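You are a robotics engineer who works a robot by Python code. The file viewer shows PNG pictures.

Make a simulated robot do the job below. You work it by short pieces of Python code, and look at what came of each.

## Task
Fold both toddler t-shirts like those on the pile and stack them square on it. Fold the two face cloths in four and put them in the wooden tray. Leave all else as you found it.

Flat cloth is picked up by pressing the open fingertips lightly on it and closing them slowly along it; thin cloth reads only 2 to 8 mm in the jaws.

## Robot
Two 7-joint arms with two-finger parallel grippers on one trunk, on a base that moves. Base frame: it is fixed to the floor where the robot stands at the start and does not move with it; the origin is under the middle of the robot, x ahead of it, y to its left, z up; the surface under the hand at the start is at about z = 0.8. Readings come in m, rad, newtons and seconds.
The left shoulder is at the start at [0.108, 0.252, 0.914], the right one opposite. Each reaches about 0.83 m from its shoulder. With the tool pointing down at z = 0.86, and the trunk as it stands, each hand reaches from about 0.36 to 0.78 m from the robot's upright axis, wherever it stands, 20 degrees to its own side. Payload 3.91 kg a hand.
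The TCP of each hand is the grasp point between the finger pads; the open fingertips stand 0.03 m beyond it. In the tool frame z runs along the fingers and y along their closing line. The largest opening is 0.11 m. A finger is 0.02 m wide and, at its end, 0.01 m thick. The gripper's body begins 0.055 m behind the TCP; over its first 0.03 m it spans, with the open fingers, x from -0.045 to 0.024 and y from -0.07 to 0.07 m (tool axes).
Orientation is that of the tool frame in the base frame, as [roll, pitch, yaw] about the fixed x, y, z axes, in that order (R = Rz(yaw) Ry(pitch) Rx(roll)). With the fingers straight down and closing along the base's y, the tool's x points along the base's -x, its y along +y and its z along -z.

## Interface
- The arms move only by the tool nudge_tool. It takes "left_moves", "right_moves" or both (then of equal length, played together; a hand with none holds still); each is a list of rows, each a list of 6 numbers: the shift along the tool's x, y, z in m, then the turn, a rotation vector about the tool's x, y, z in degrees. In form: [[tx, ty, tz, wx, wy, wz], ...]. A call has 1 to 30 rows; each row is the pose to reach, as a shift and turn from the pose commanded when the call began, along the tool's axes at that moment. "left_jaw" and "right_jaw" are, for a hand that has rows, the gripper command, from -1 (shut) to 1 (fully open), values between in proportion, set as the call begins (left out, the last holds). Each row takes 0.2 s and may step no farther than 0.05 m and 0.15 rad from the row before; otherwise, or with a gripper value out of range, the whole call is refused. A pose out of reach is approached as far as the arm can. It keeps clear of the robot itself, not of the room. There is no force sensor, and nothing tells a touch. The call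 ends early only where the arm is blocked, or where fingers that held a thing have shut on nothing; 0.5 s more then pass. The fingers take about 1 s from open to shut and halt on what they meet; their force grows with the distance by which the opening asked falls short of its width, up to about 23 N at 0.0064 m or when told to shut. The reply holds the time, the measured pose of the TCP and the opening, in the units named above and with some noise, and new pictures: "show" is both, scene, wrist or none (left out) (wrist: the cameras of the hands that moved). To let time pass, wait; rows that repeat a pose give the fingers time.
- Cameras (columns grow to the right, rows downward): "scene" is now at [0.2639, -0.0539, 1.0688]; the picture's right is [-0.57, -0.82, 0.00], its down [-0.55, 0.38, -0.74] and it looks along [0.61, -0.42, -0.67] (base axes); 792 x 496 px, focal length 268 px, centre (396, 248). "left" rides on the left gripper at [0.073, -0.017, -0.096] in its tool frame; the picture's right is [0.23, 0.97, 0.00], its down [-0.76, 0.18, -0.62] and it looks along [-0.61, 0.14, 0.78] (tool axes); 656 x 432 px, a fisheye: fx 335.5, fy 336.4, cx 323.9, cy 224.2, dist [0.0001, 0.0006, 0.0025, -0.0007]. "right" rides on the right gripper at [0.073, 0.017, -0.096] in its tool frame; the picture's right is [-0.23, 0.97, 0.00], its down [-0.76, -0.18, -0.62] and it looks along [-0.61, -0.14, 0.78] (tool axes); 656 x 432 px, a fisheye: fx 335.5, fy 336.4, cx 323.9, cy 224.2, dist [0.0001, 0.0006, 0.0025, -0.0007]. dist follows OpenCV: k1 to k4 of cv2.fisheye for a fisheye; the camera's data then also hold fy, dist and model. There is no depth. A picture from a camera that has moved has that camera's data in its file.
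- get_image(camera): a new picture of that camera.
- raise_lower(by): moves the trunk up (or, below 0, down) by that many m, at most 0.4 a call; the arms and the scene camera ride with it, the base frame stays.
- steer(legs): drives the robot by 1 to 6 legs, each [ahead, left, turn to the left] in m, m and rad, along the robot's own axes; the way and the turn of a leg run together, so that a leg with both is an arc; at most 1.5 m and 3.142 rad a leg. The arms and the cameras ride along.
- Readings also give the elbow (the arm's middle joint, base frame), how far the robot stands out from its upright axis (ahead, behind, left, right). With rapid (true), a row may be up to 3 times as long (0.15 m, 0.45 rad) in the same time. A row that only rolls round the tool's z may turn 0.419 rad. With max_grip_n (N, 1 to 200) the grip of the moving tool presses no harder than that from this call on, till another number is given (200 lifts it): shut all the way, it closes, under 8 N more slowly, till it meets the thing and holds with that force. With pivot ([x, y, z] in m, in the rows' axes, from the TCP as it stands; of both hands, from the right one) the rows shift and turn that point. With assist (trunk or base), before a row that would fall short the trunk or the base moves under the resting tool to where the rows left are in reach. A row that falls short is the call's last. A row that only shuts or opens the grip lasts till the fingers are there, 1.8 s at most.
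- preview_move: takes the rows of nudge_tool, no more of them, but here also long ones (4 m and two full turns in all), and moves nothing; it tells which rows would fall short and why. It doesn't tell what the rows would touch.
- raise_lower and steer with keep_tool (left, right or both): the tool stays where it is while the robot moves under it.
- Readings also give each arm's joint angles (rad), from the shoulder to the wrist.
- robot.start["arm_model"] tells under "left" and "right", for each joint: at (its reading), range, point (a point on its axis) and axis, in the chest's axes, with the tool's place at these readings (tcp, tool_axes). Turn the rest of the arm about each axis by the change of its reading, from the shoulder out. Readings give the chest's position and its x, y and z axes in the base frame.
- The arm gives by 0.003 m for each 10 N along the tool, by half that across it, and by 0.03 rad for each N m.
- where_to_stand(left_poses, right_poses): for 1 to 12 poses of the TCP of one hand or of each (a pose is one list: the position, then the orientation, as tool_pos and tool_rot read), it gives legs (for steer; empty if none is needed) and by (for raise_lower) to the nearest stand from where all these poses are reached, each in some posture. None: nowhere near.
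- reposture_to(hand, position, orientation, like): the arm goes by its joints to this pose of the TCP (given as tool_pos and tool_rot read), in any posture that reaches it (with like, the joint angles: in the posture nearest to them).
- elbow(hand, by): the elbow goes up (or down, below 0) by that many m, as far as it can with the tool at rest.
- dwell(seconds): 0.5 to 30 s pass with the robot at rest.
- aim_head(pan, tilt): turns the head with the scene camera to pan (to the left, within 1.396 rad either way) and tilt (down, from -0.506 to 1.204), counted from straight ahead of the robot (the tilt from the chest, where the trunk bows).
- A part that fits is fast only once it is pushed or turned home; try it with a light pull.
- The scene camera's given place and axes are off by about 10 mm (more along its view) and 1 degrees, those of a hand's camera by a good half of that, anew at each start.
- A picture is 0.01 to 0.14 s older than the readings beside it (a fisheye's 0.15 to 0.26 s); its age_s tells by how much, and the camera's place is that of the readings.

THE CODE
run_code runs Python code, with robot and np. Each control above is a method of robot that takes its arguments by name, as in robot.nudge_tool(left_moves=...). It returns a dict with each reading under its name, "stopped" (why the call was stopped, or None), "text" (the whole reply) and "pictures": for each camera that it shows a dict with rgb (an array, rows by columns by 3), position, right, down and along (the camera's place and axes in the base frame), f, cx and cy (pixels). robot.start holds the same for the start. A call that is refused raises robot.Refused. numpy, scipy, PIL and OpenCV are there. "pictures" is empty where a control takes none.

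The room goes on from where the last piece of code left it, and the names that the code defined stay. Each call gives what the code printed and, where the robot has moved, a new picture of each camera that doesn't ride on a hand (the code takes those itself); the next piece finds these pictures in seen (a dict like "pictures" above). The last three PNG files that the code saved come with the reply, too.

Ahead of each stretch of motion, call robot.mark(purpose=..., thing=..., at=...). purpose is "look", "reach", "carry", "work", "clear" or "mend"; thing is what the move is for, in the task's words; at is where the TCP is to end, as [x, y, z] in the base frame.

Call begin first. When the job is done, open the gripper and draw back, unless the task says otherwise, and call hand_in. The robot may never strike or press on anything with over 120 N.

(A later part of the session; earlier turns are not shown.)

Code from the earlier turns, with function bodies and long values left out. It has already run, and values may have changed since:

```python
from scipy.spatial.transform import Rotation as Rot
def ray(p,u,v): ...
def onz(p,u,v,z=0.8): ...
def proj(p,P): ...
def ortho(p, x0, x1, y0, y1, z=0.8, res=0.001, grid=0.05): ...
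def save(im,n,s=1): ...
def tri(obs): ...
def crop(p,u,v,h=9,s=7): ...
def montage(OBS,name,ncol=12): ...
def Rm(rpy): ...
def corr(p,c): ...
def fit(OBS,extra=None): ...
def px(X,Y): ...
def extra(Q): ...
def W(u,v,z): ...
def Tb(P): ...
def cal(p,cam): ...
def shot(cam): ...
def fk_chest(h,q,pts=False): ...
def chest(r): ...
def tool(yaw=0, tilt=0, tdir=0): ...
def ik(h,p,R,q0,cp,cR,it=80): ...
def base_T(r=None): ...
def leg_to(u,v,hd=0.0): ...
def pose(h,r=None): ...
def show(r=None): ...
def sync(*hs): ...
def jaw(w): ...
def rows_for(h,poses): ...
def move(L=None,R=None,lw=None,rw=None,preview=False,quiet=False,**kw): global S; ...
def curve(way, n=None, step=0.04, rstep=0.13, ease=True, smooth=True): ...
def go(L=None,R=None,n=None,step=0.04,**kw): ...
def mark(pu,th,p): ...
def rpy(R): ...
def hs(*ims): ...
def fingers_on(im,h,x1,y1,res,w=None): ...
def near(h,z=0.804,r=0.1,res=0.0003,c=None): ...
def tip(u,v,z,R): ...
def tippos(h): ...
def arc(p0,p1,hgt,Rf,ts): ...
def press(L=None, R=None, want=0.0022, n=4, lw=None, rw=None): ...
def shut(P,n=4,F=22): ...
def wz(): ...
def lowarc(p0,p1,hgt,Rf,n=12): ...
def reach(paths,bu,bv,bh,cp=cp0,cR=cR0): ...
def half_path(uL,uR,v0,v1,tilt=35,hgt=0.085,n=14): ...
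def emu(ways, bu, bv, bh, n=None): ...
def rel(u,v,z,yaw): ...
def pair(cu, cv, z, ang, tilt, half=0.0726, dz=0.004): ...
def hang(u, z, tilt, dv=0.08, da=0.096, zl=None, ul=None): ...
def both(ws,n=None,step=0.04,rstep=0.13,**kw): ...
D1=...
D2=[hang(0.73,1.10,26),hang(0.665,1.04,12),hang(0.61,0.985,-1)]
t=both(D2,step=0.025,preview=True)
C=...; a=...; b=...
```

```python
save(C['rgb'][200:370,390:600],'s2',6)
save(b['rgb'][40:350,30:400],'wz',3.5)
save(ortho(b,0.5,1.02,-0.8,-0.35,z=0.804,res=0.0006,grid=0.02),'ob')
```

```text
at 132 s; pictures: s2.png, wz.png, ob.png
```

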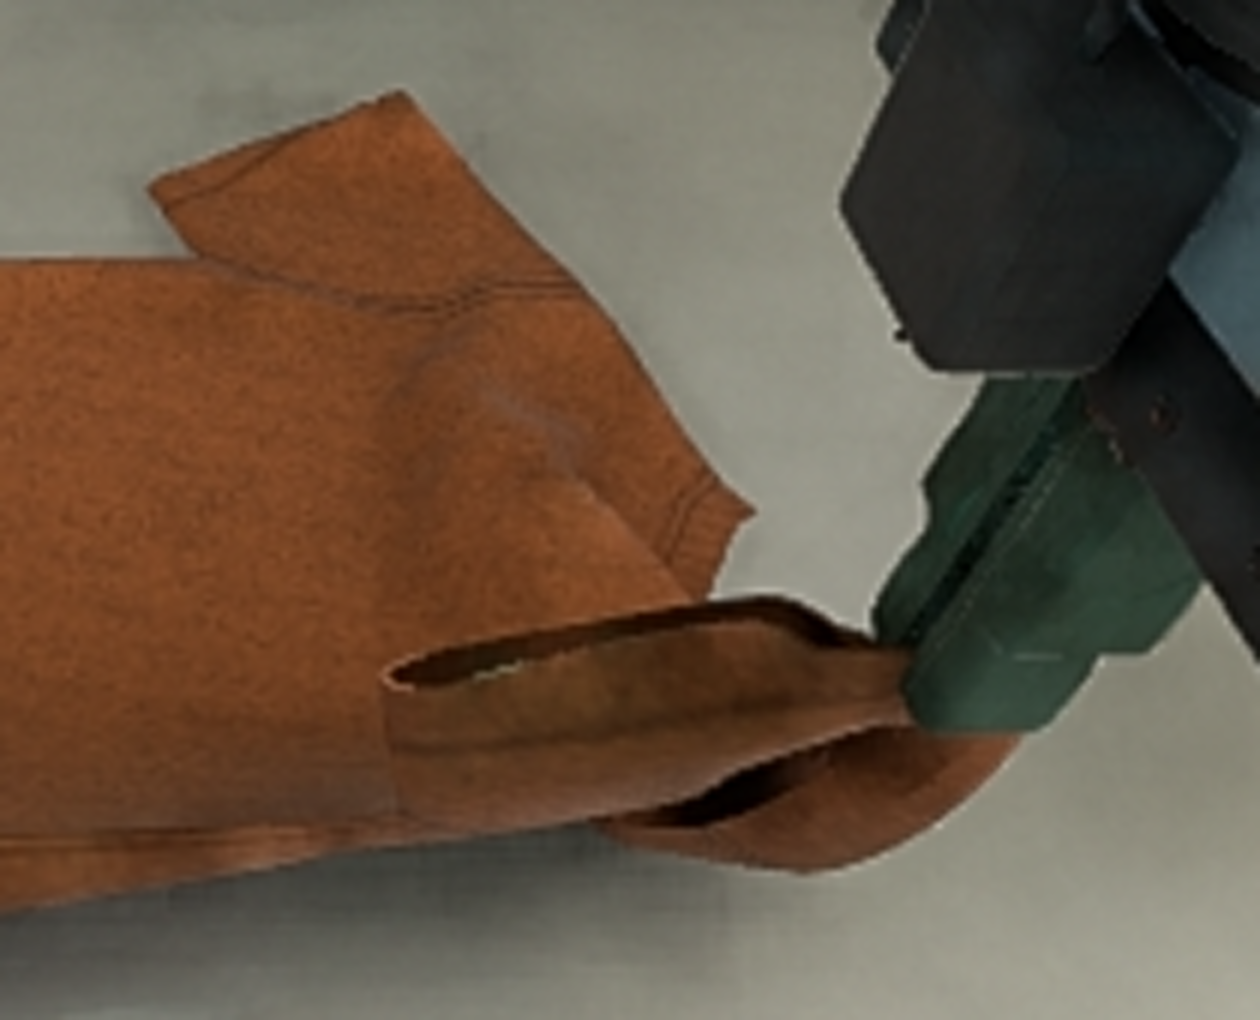

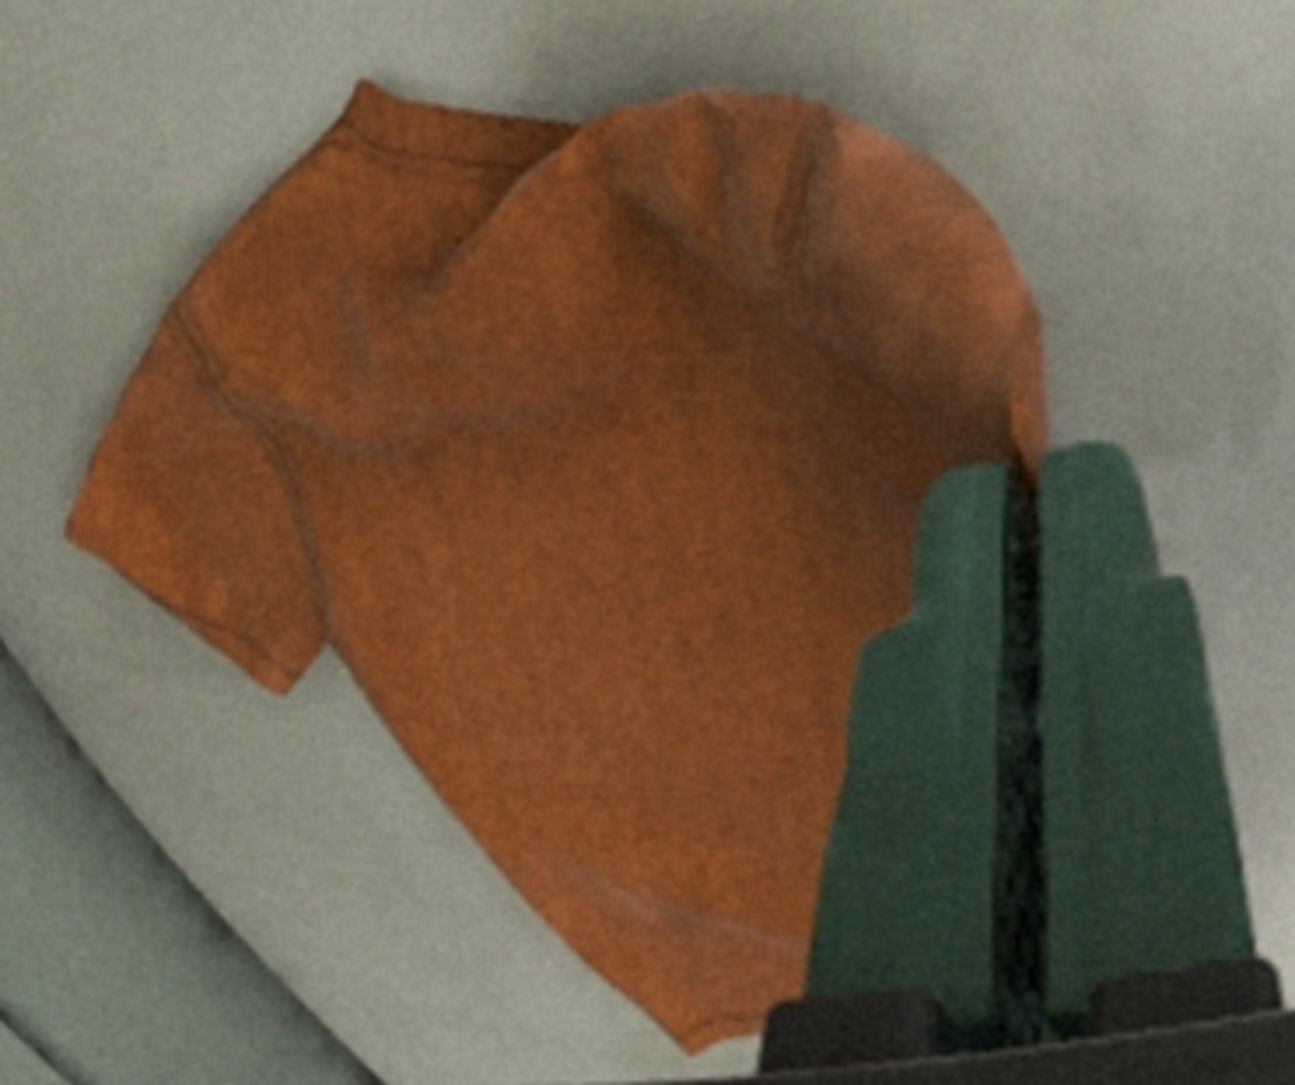

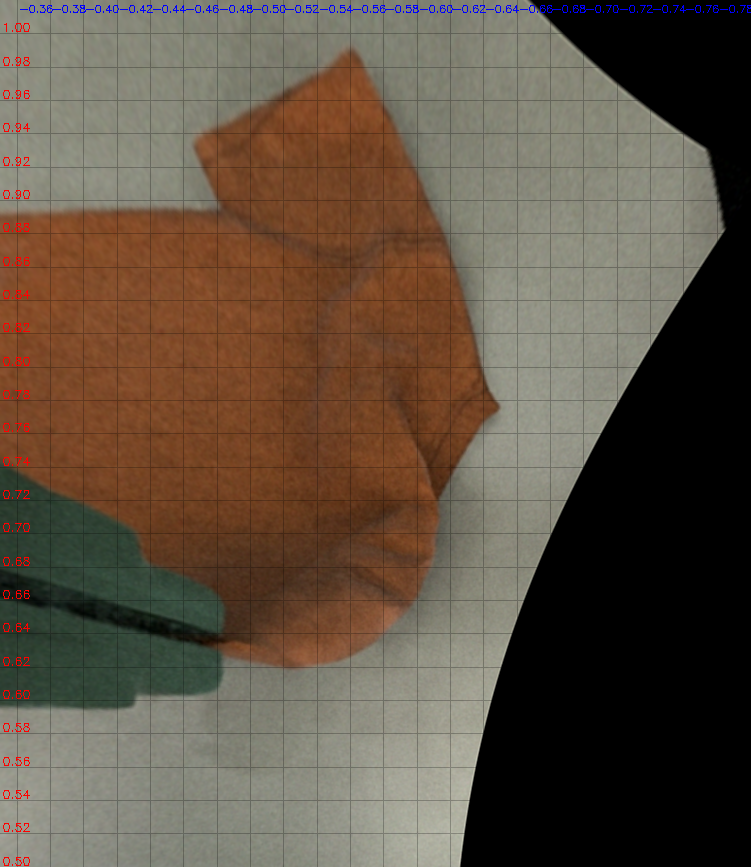

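```python
def hang2(u,z,tilt,dv=0.08,tw=0,**k):
    l,r=hang(u,z,tilt,dv,**k); p=r[0]+0.03*r[1][:,2]
    return l,tip(*p,Rot.from_euler('z',tw,degrees=True).as_matrix()@r[1])
U2=[hang2(0.70,1.07,14,tw=8),hang2(0.79,1.145,26,tw=20),hang2(0.86,1.19,32,tw=32)]
t=both(U2,step=0.035,preview=True)
if 'every row' in t:
    mark('mend','orange toddler t-shirt',(0.85,-0.57,1.21))
    both(U2,step=0.035)
    a,b=wz()
    C=shot('scene'); save(C['rgb'][0:300,240:620],'s2',3.5)
```

```text
PREVIEW every row is in reach
t 134.8 stopped None base [ 0.2515 -0.4341 -0.0038] out [0.62, 0.31, 0.5, 0.47] chest 1.0737
  left [ 0.844  -0.2494  1.1161] z [ 0.527 -0.    -0.85 ] x [0.004 1.    0.002] w 0.0037 q [ 2.62  0.66 -1.57  1.69  1.51 -1.53 -0.54] elb [ 0.58 -0.    1.19]
  right [ 0.8473 -0.5791  1.2154] z [ 0.447  0.277 -0.851] x [ 0.53  -0.848  0.002] w 0.0023 q [ 2.56  0.52 -1.24  1.35  1.65 -1.65 -1.22] elb [ 0.6  -0.82  1.2 ]
  err {'left': [-0.1, -0.4, 0.7], 'right': [0.8, -0.6, -0.0]}
at 137 s; pictures: scene, w.png, s2.png
```

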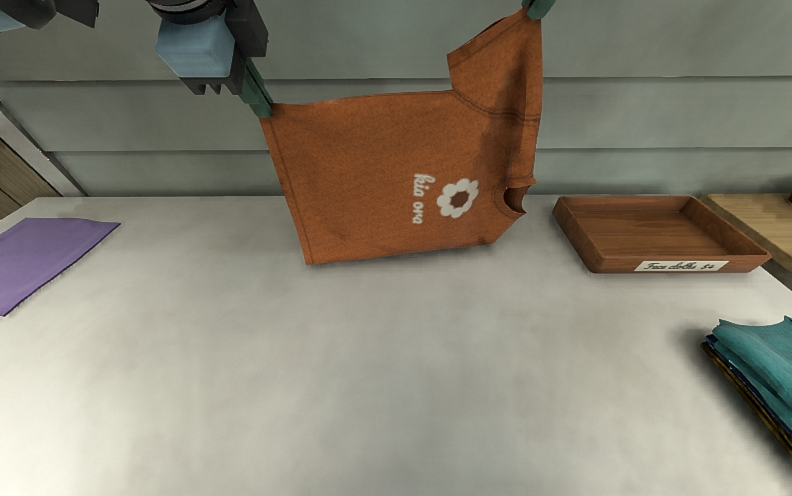

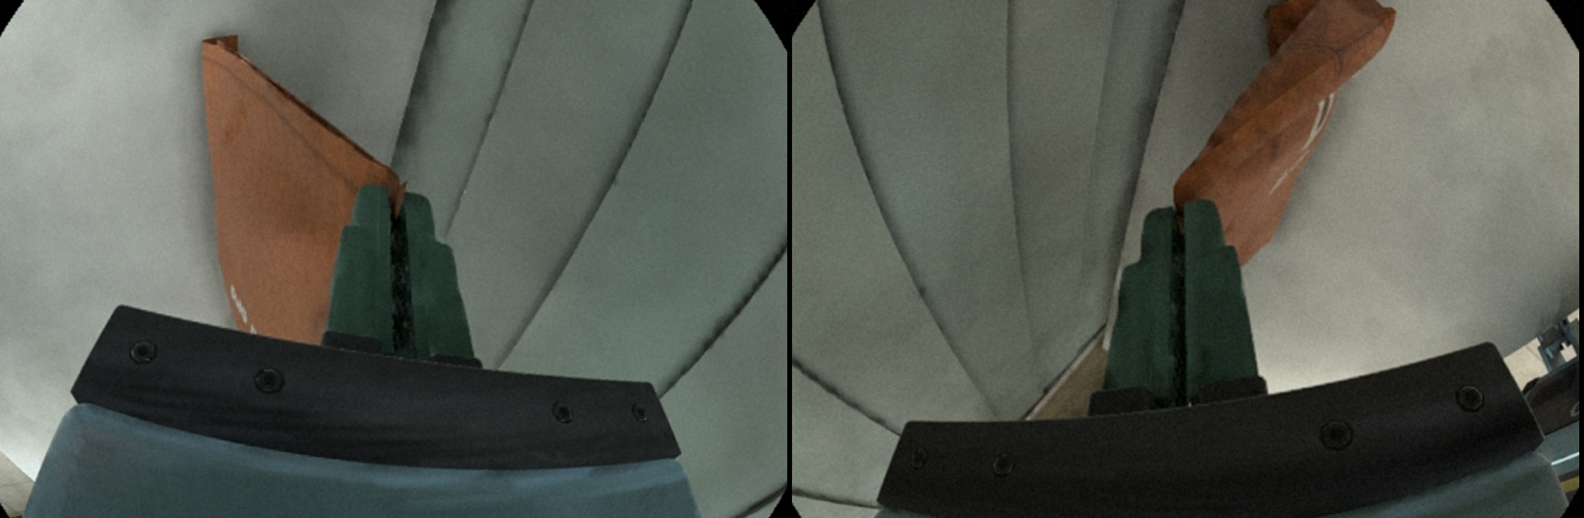

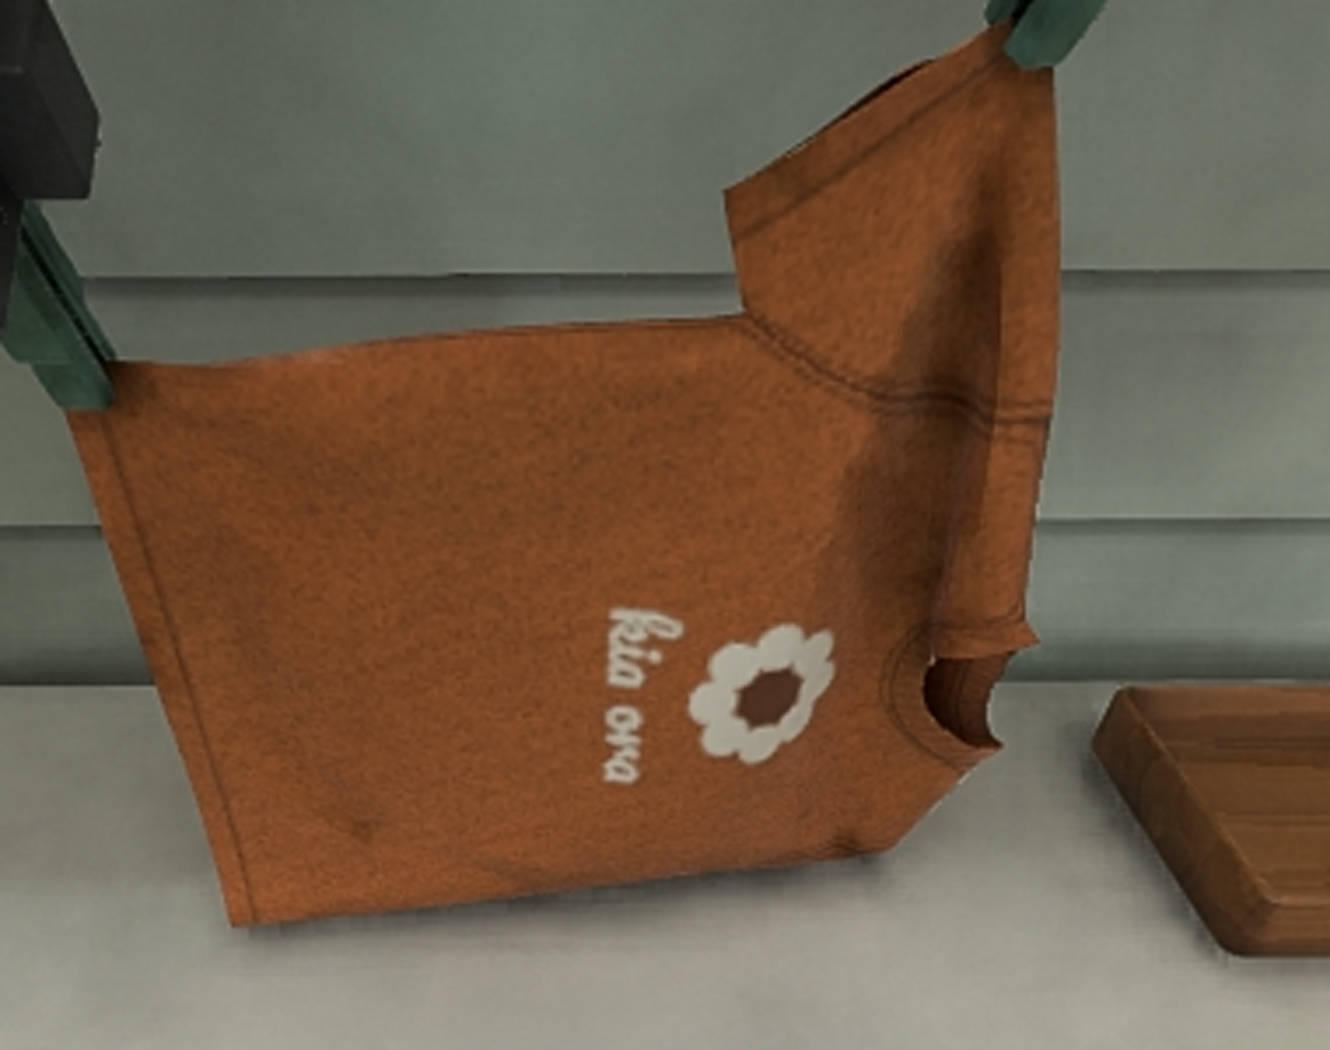

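```python
D3=[hang2(0.815,1.157,28,.11,tw=30),hang2(0.765,1.127,22,.155,tw=27),hang2(0.715,1.092,16,.20,tw=23),hang2(0.67,1.057,10,.24,tw=18),hang2(0.63,1.025,4,.275,tw=13)]
t=both(D3,step=0.028,preview=True)
if 'every row' in t:
    mark('mend','orange toddler t-shirt',(0.63,-0.375,1.055))
    both(D3,step=0.028)
    a,b=wz()
    C=shot('scene'); save(C['rgb'][120:400,140:560],'s2',3.3)
    save(ortho(b,0.5,1.02,-0.65,-0.1,z=0.804,res=0.0006,grid=0.02),'ob')
```

```text
PREVIEW every row is in reach
t 140.4 stopped None base [ 0.2515 -0.4341 -0.0038] out [0.45, 0.31, 0.65, 0.32] chest 1.0737
  left [ 0.6266 -0.0541  0.955 ] z [ 0.074 -0.001 -0.997] x [ 0.004  1.    -0.001] w 0.0037 q [ 2.5   1.48 -1.66  2.3   1.73 -1.7  -0.75] elb [0.39 0.15 1.08]
  right [ 0.6278 -0.3758  1.0546] z [ 0.068  0.016 -0.998] x [ 0.227 -0.974  0.   ] w 0.0023 q [ 2.52  0.09 -1.39  1.76  1.92 -1.69 -0.07] elb [ 0.64 -0.68  1.19]
  err {'left': [-1.3, -0.1, 0.1], 'right': [-0.1, -0.4, -0.3]}
at 141 s; pictures: scene, w.png, s2.png, ob.png
```

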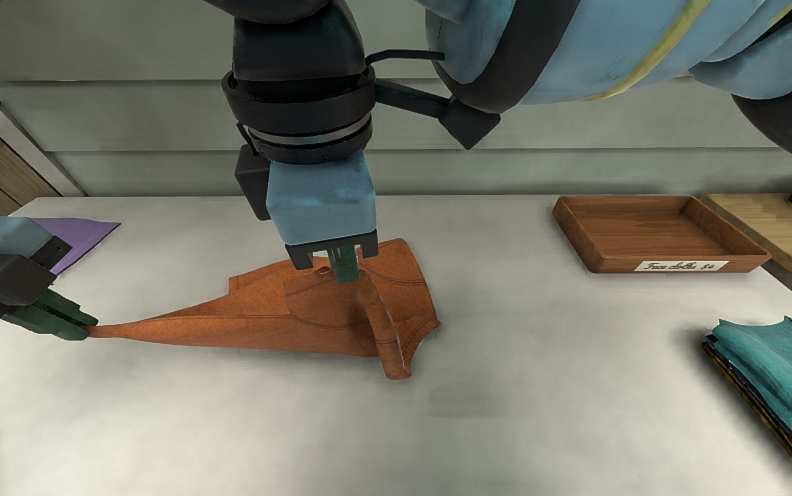

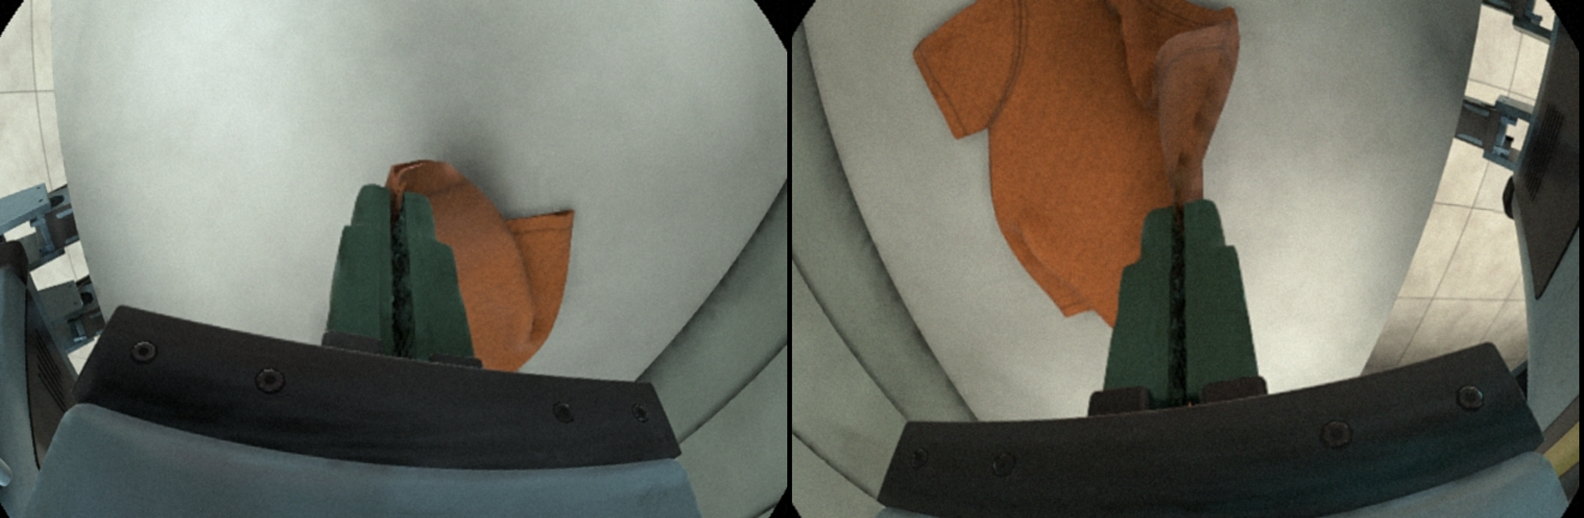

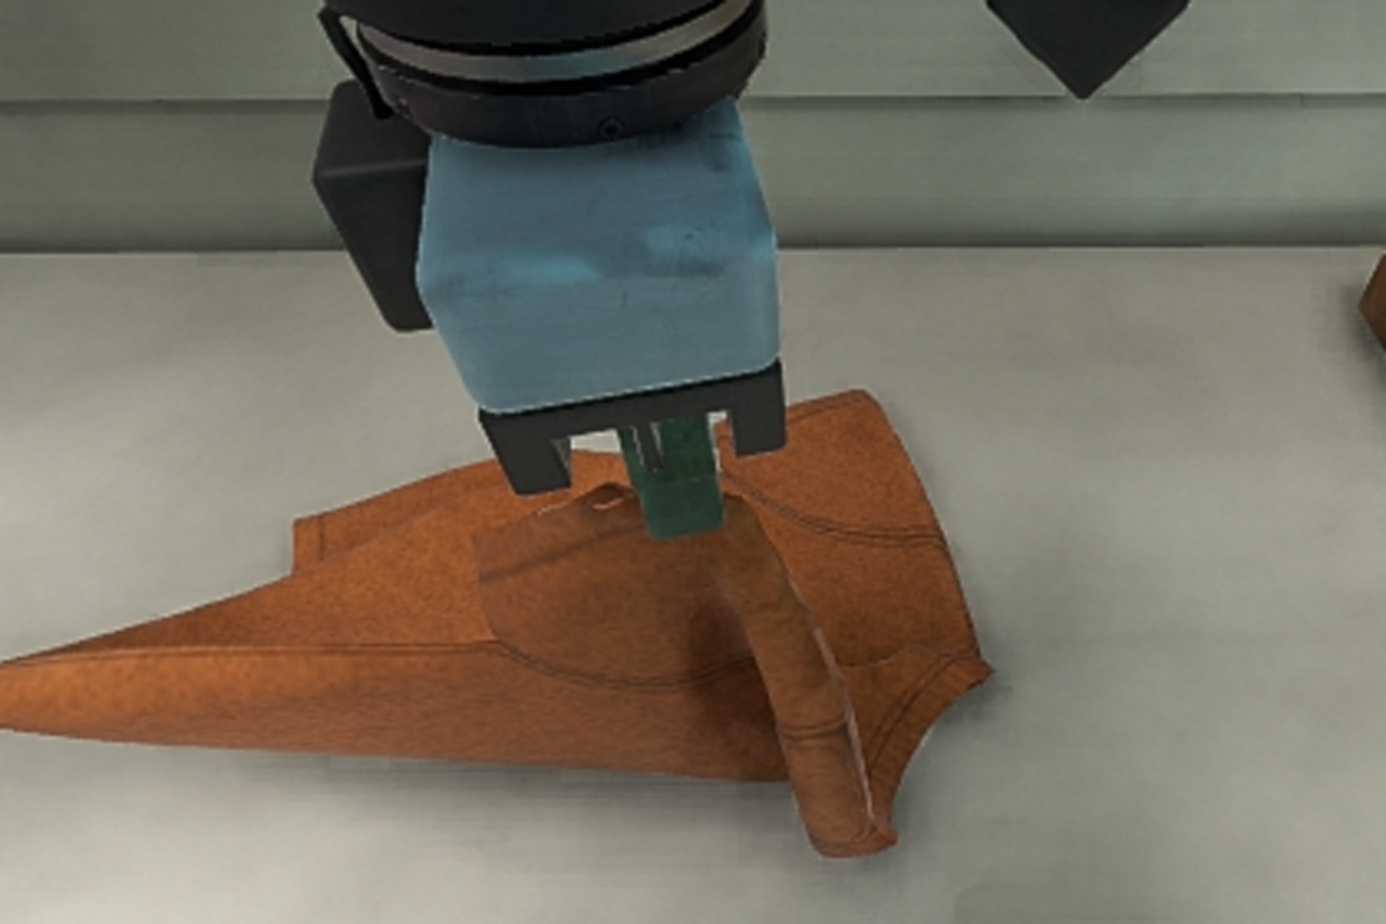

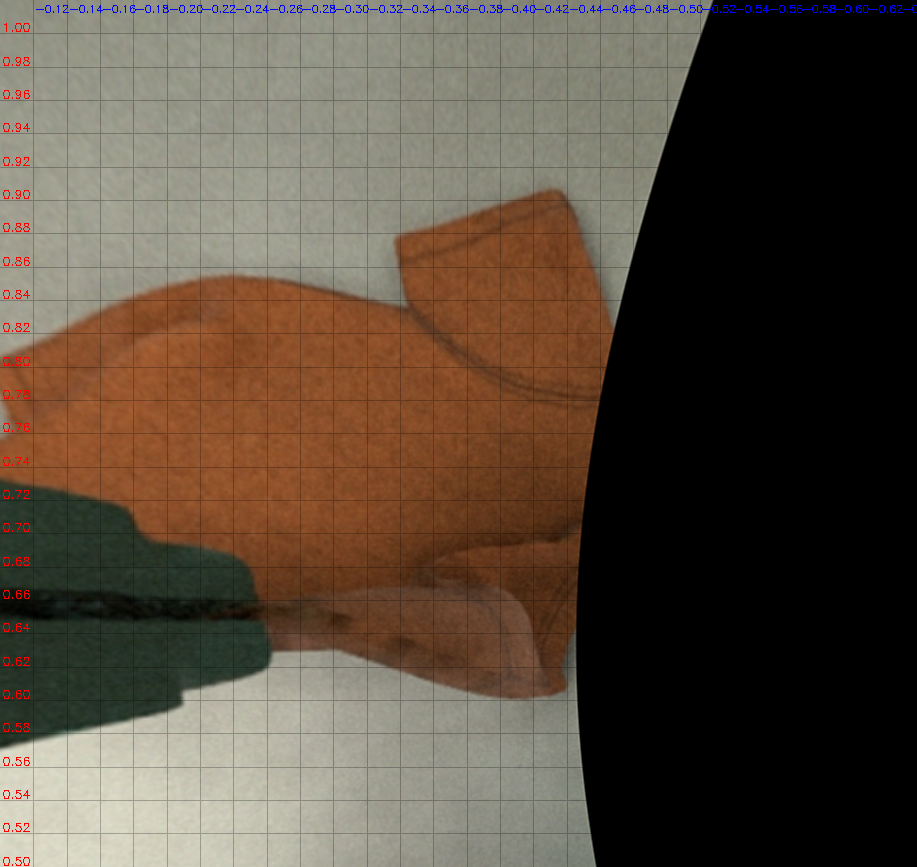

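```python
mark('work','orange toddler t-shirt',(0.45,-0.39,0.87))
S=robot.steer(legs=[leg_to(0.05,-0.235,0)],keep_tool='both'); sync(); show()
a,b=wz()
C=shot('scene'); save(C['rgb'][130:380,200:620],'s2',3.3)
```

```text
t 146.9 stopped None base [ 0.05   -0.233   0.0012] out [0.63, 0.31, 0.48, 0.44] chest 1.0726
  left [ 0.6258 -0.0545  0.9555] z [ 0.07  -0.002 -0.998] x [-0.003  1.    -0.002] w 0.0037 q [ 2.4   0.59 -1.7   1.56  1.73 -1.55 -0.61] elb [0.41 0.18 1.13]
  right [ 0.6275 -0.3755  1.0549] z [ 0.069  0.019 -0.997] x [ 0.227 -0.974 -0.003] w 0.0023 q [ 2.42  0.47 -1.45  1.4   1.74 -1.8  -0.83] elb [ 0.43 -0.61  1.15]
at 147 s; pictures: scene, w.png, s2.png
```

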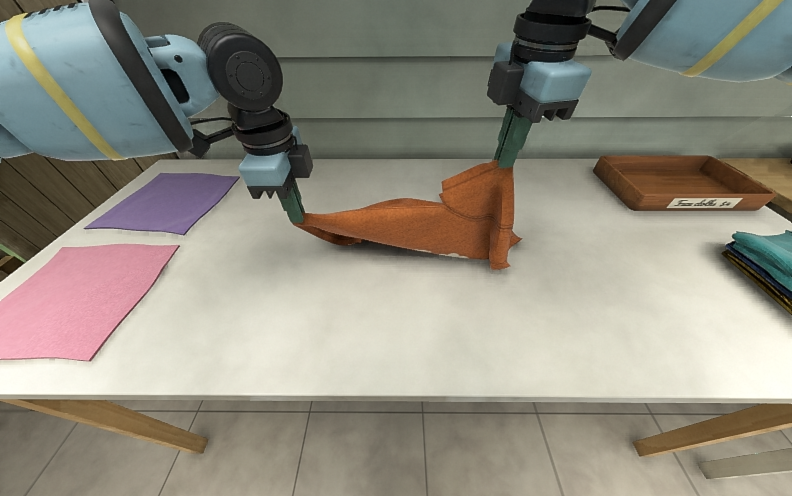

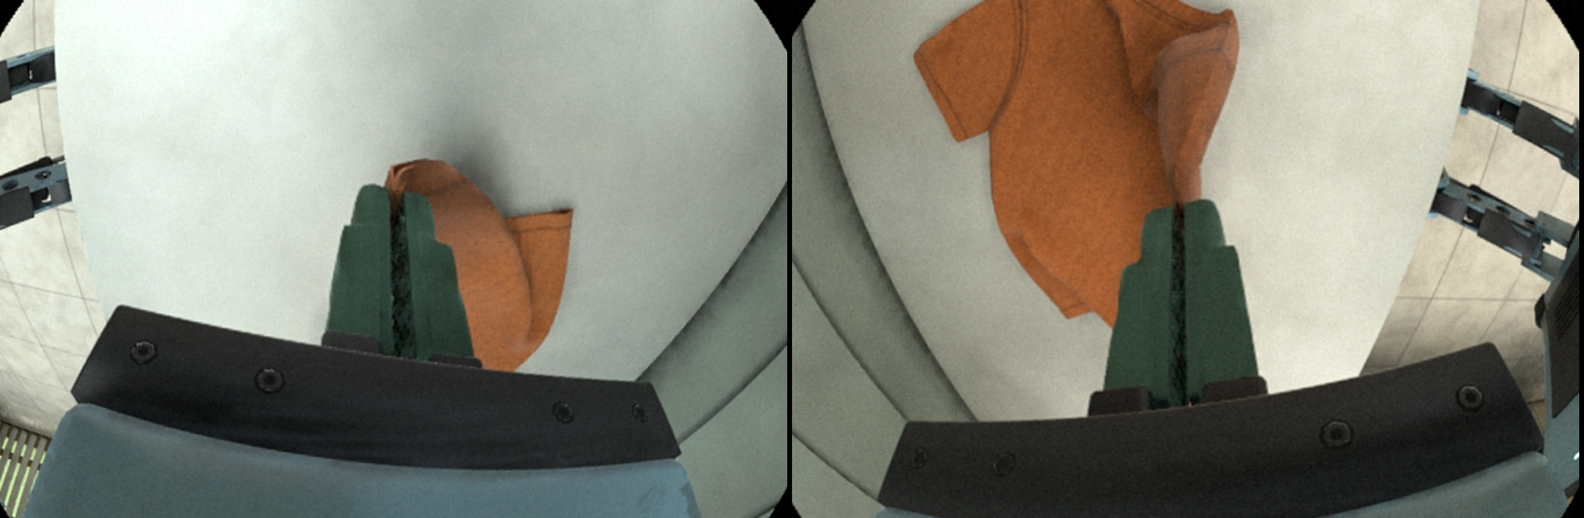

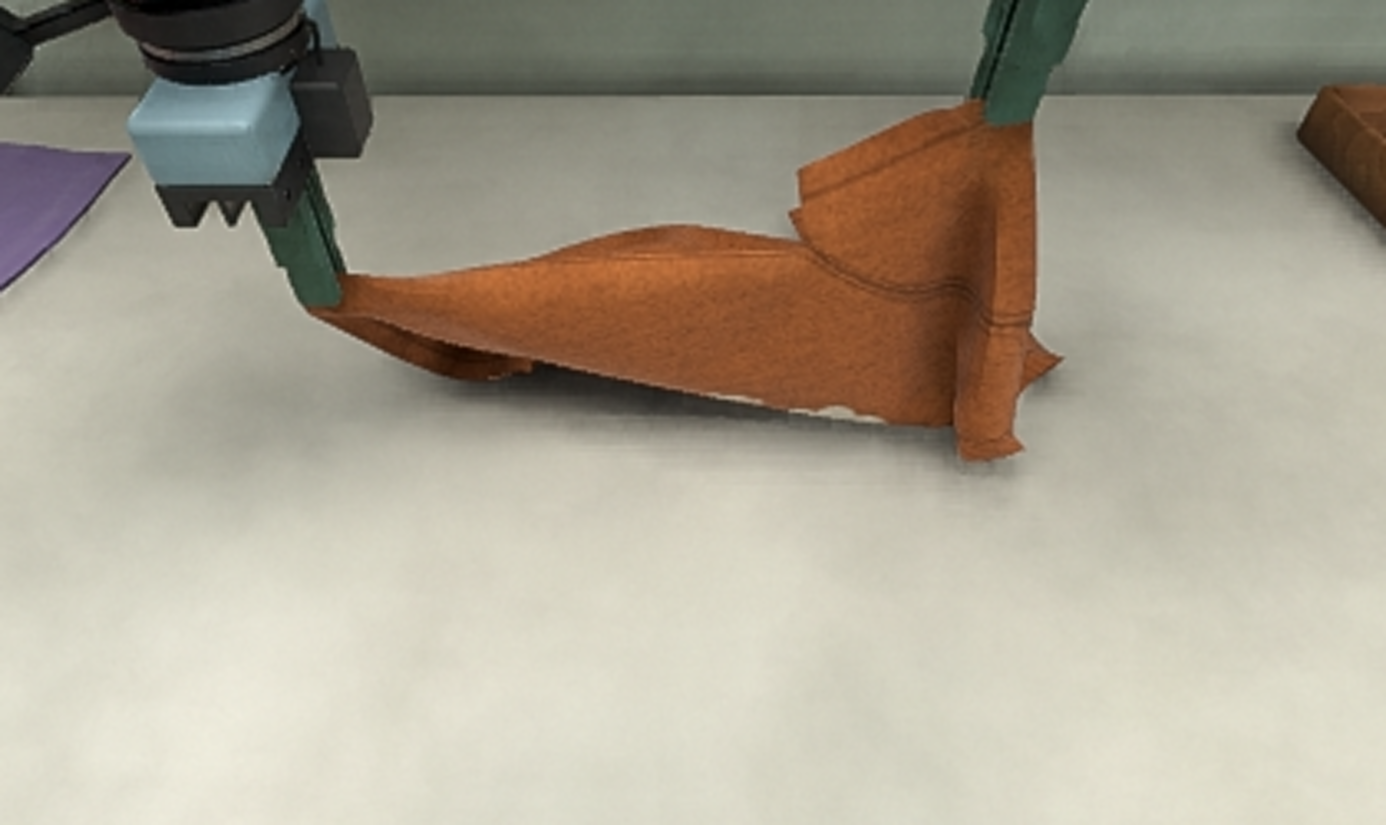

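```python
D4=[(tip(0.57,-0.074,0.868,tool(-90,6,0)),tip(0.565,-0.395,0.967,tool(98,4,0))),
    (tip(0.525,-0.094,0.832,tool(-90,8,0)),tip(0.50,-0.415,0.908,tool(93,4,0))),
    (tip(0.503,-0.107,0.818,tool(-90,8,0)),tip(0.435,-0.428,0.853,tool(90,3,0))),
    (tip(0.486,-0.109,0.815,tool(-90,8,0)),tip(0.395,-0.430,0.832,tool(90,1,0)))]
t=both(D4,step=0.025,preview=True)
if 'every row' in t:
    both(D4,step=0.025)
    a,b=wz()
    C=shot('scene'); save(C['rgb'][170:430,230:630],'s2',3.5)
    save(ortho(C,0.36,0.95,-0.62,-0.02,z=0.804,res=0.0006,grid=0.02),'oc')
```

```text
PREVIEW every row is in reach
t 150.8 stopped None base [ 0.05   -0.233   0.0012] out [0.48, 0.31, 0.49, 0.57] chest 1.0725
  left [ 0.4817 -0.1085  0.8448] z [ 0.132  0.    -0.991] x [-0.003  1.     0.   ] w 0.0037 q [ 2.26  0.62 -1.8   2.16  1.43 -1.38 -0.02] elb [0.41 0.19 1.09]
  right [ 0.394  -0.4295  0.862 ] z [ 0.014 -0.002 -1.   ] x [ 0.    -1.     0.002] w 0.0023 q [ 2.13  0.94 -1.6   2.47  1.52 -1.55 -0.03] elb [ 0.35 -0.74  1.06]
  err {'left': [-0.1, 0.5, 0.1], 'right': [-0.5, 0.5, 0.0]}
at 151 s; pictures: scene, w.png, s2.png, oc.png
```

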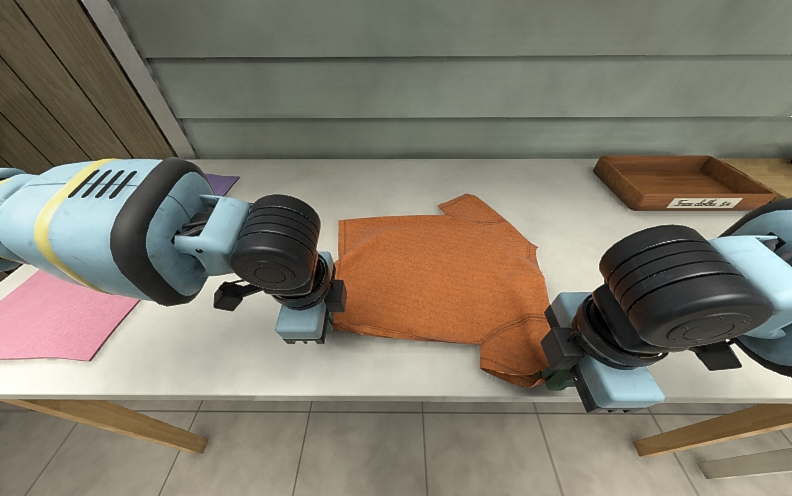

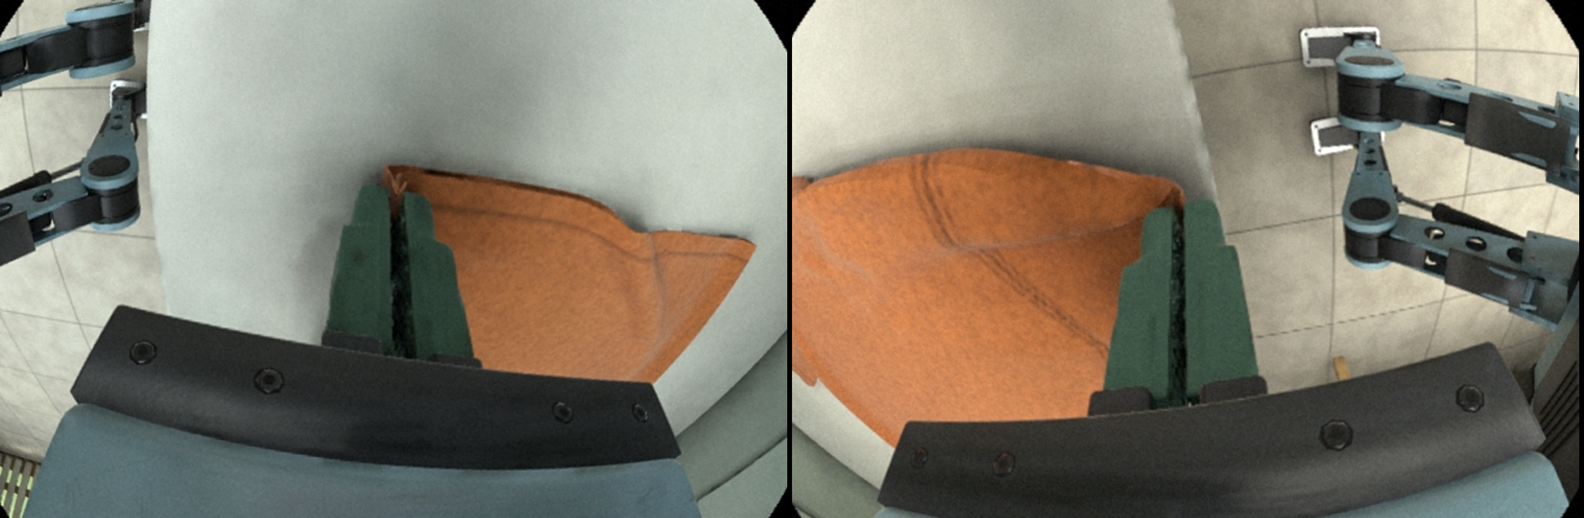

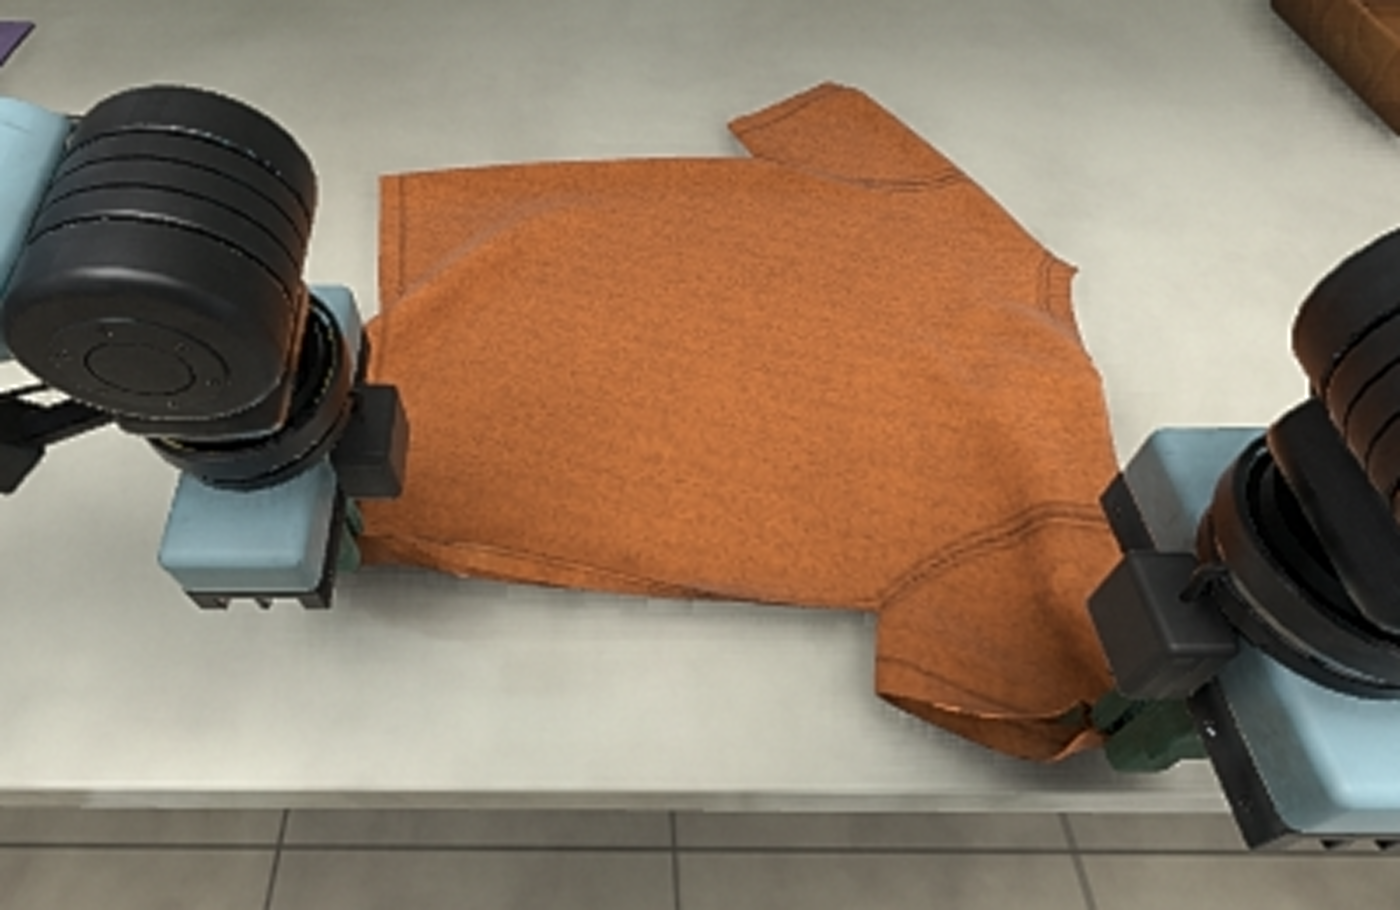

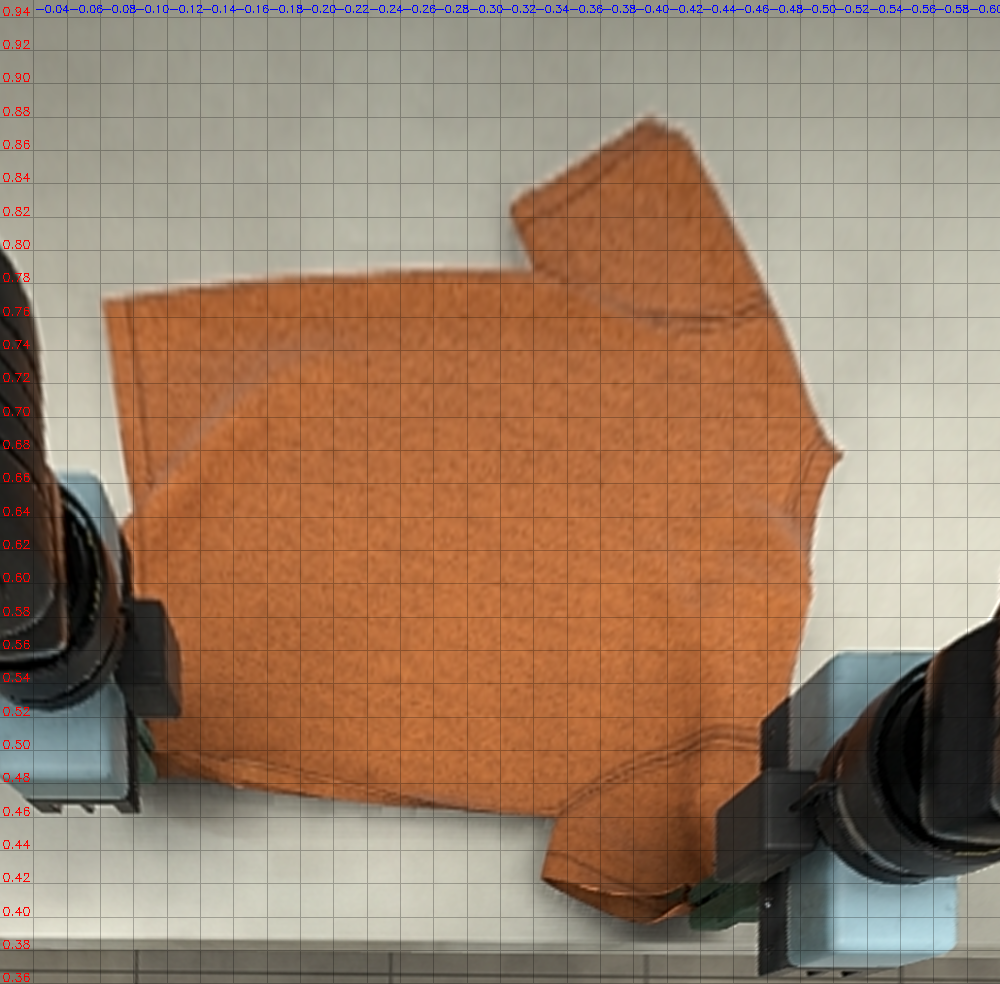

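```python
mark('mend','orange toddler t-shirt',(0.39,-0.36,0.85))
D5=[(tip(0.483,-0.085,0.813,tool(-90,6,0)),tip(0.392,-0.395,0.822,tool(90,0,0))),
    (tip(0.478,-0.035,0.812,tool(-90,4,0)),tip(0.388,-0.356,0.818,tool(90,-2,0)))]
t=both(D5,step=0.02,preview=True)
if 'every row' in t:
    both(D5,step=0.02)
    a,b=wz()
    C=shot('scene'); save(C['rgb'][170:430,190:590],'s2',3.5)
    save(ortho(C,0.36,0.95,-0.58,0.02,z=0.804,res=0.0006,grid=0.02),'oc')
```

```text
PREVIEW every row is in reach
t 152.6 stopped None base [ 0.05   -0.233   0.0012] out [0.48, 0.31, 0.56, 0.5] chest 1.0734
  left [ 0.4754 -0.0353  0.8418] z [ 0.074  0.005 -0.997] x [-0.001  1.     0.005] w 0.0037 q [ 2.27  0.85 -1.84  2.22  1.48 -1.38 -0.21] elb [0.37 0.25 1.09]
  right [ 0.3891 -0.3558  0.8482] z [-0.037  0.005 -0.999] x [ 0.002 -1.    -0.005] w 0.0023 q [ 2.09  0.66 -1.62  2.37  1.53 -1.53  0.14] elb [ 0.41 -0.66  1.05]
  err {'left': [-0.5, -0.3, -0.1], 'right': [0.0, 0.2, 0.2]}
at 153 s; pictures: scene, w.png, s2.png, oc.png
```

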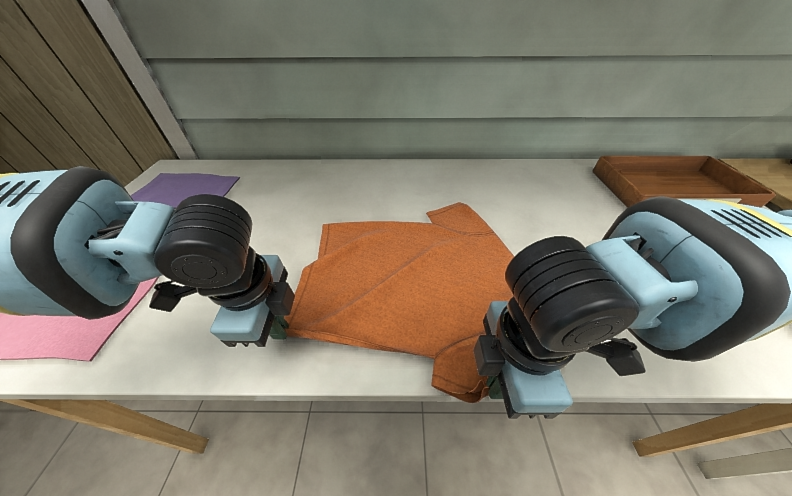

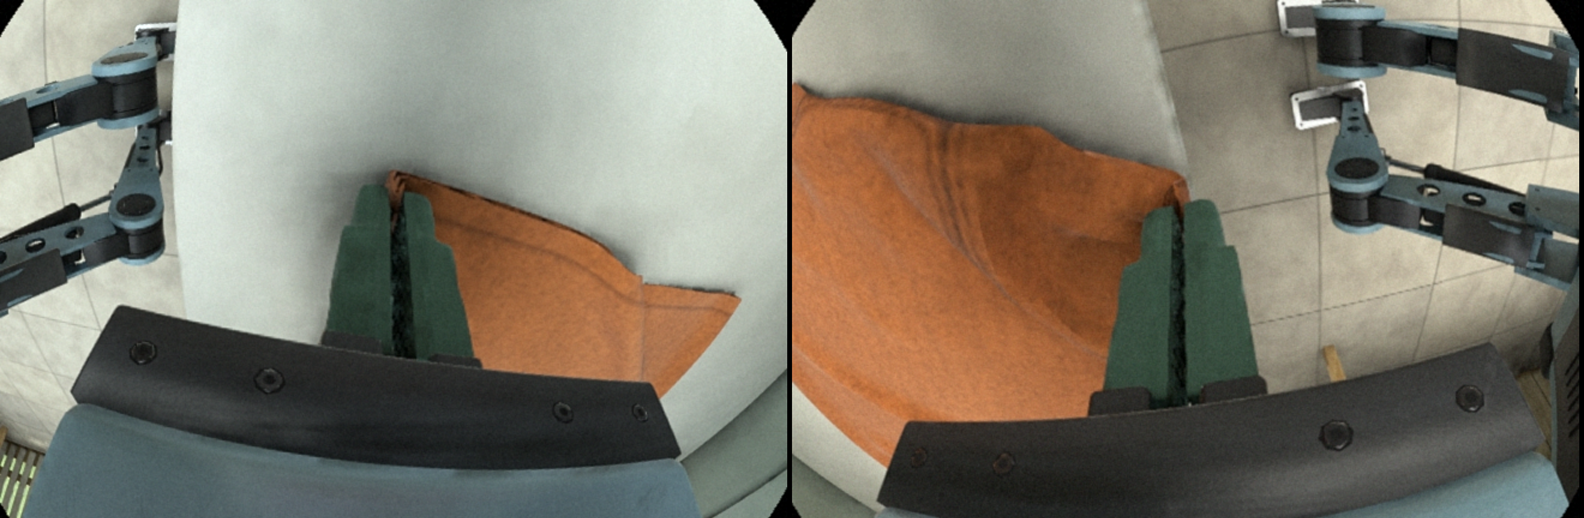

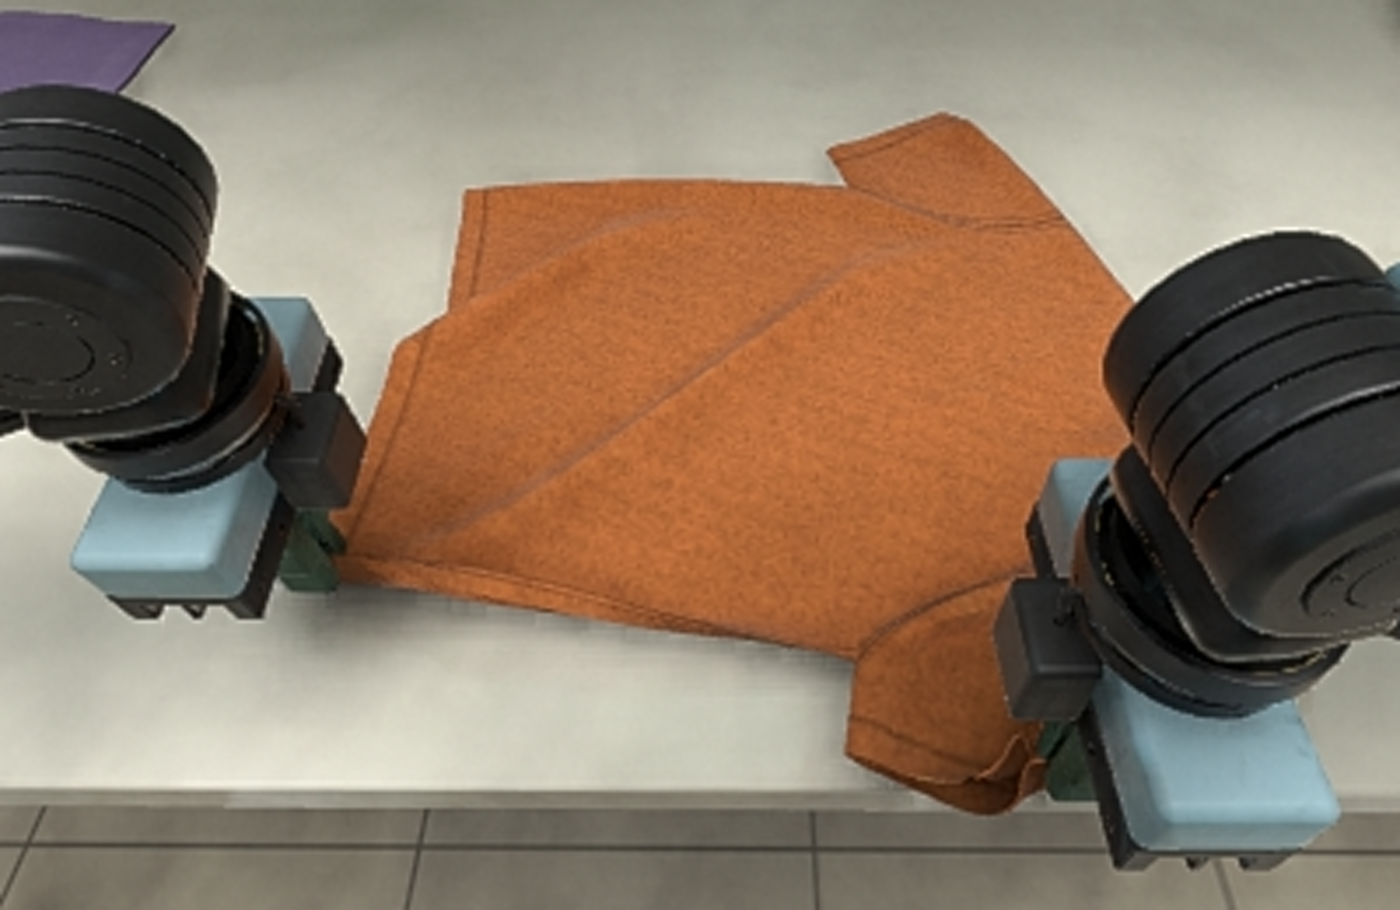

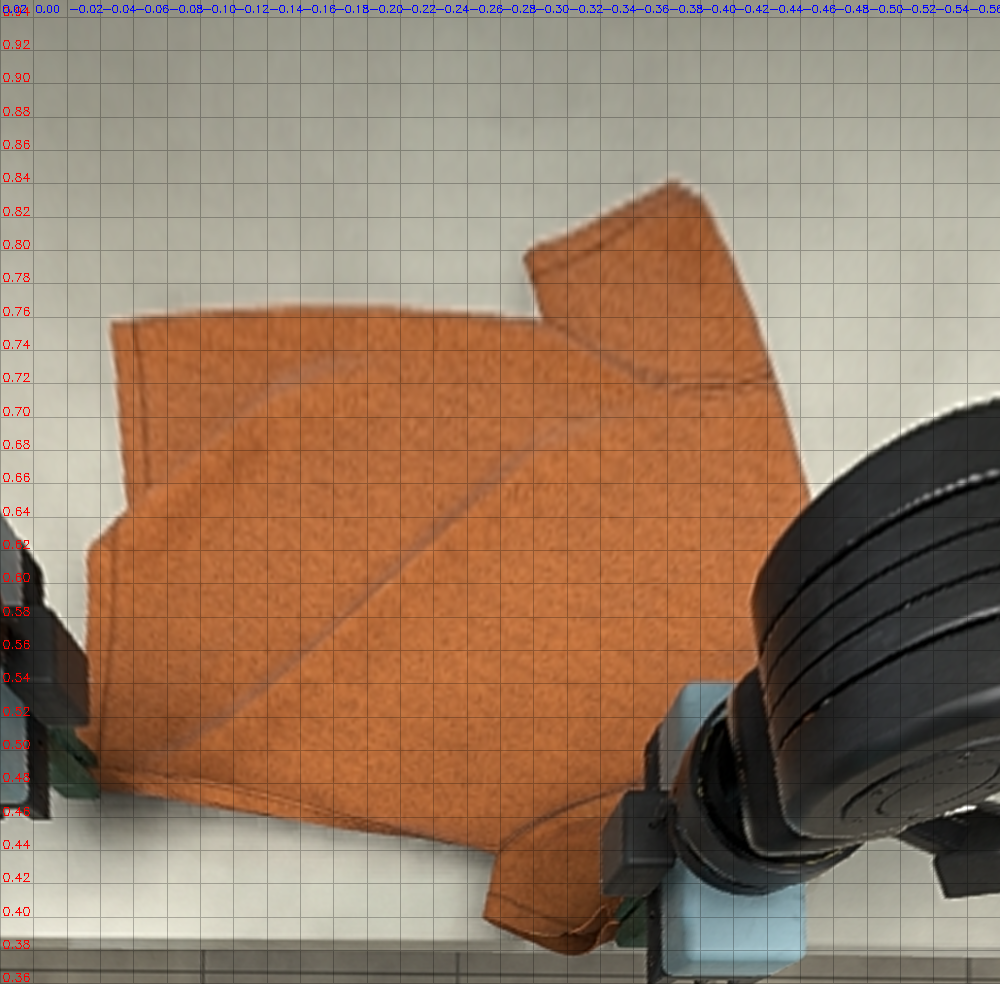

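```python
save(b['rgb'][30:260,0:380],'wz',4)
save(ortho(b,0.36,0.75,-0.55,-0.25,z=0.805,res=0.0004,grid=0.02),'ob')
```

```text
at 153 s; pictures: wz.png, ob.png
```

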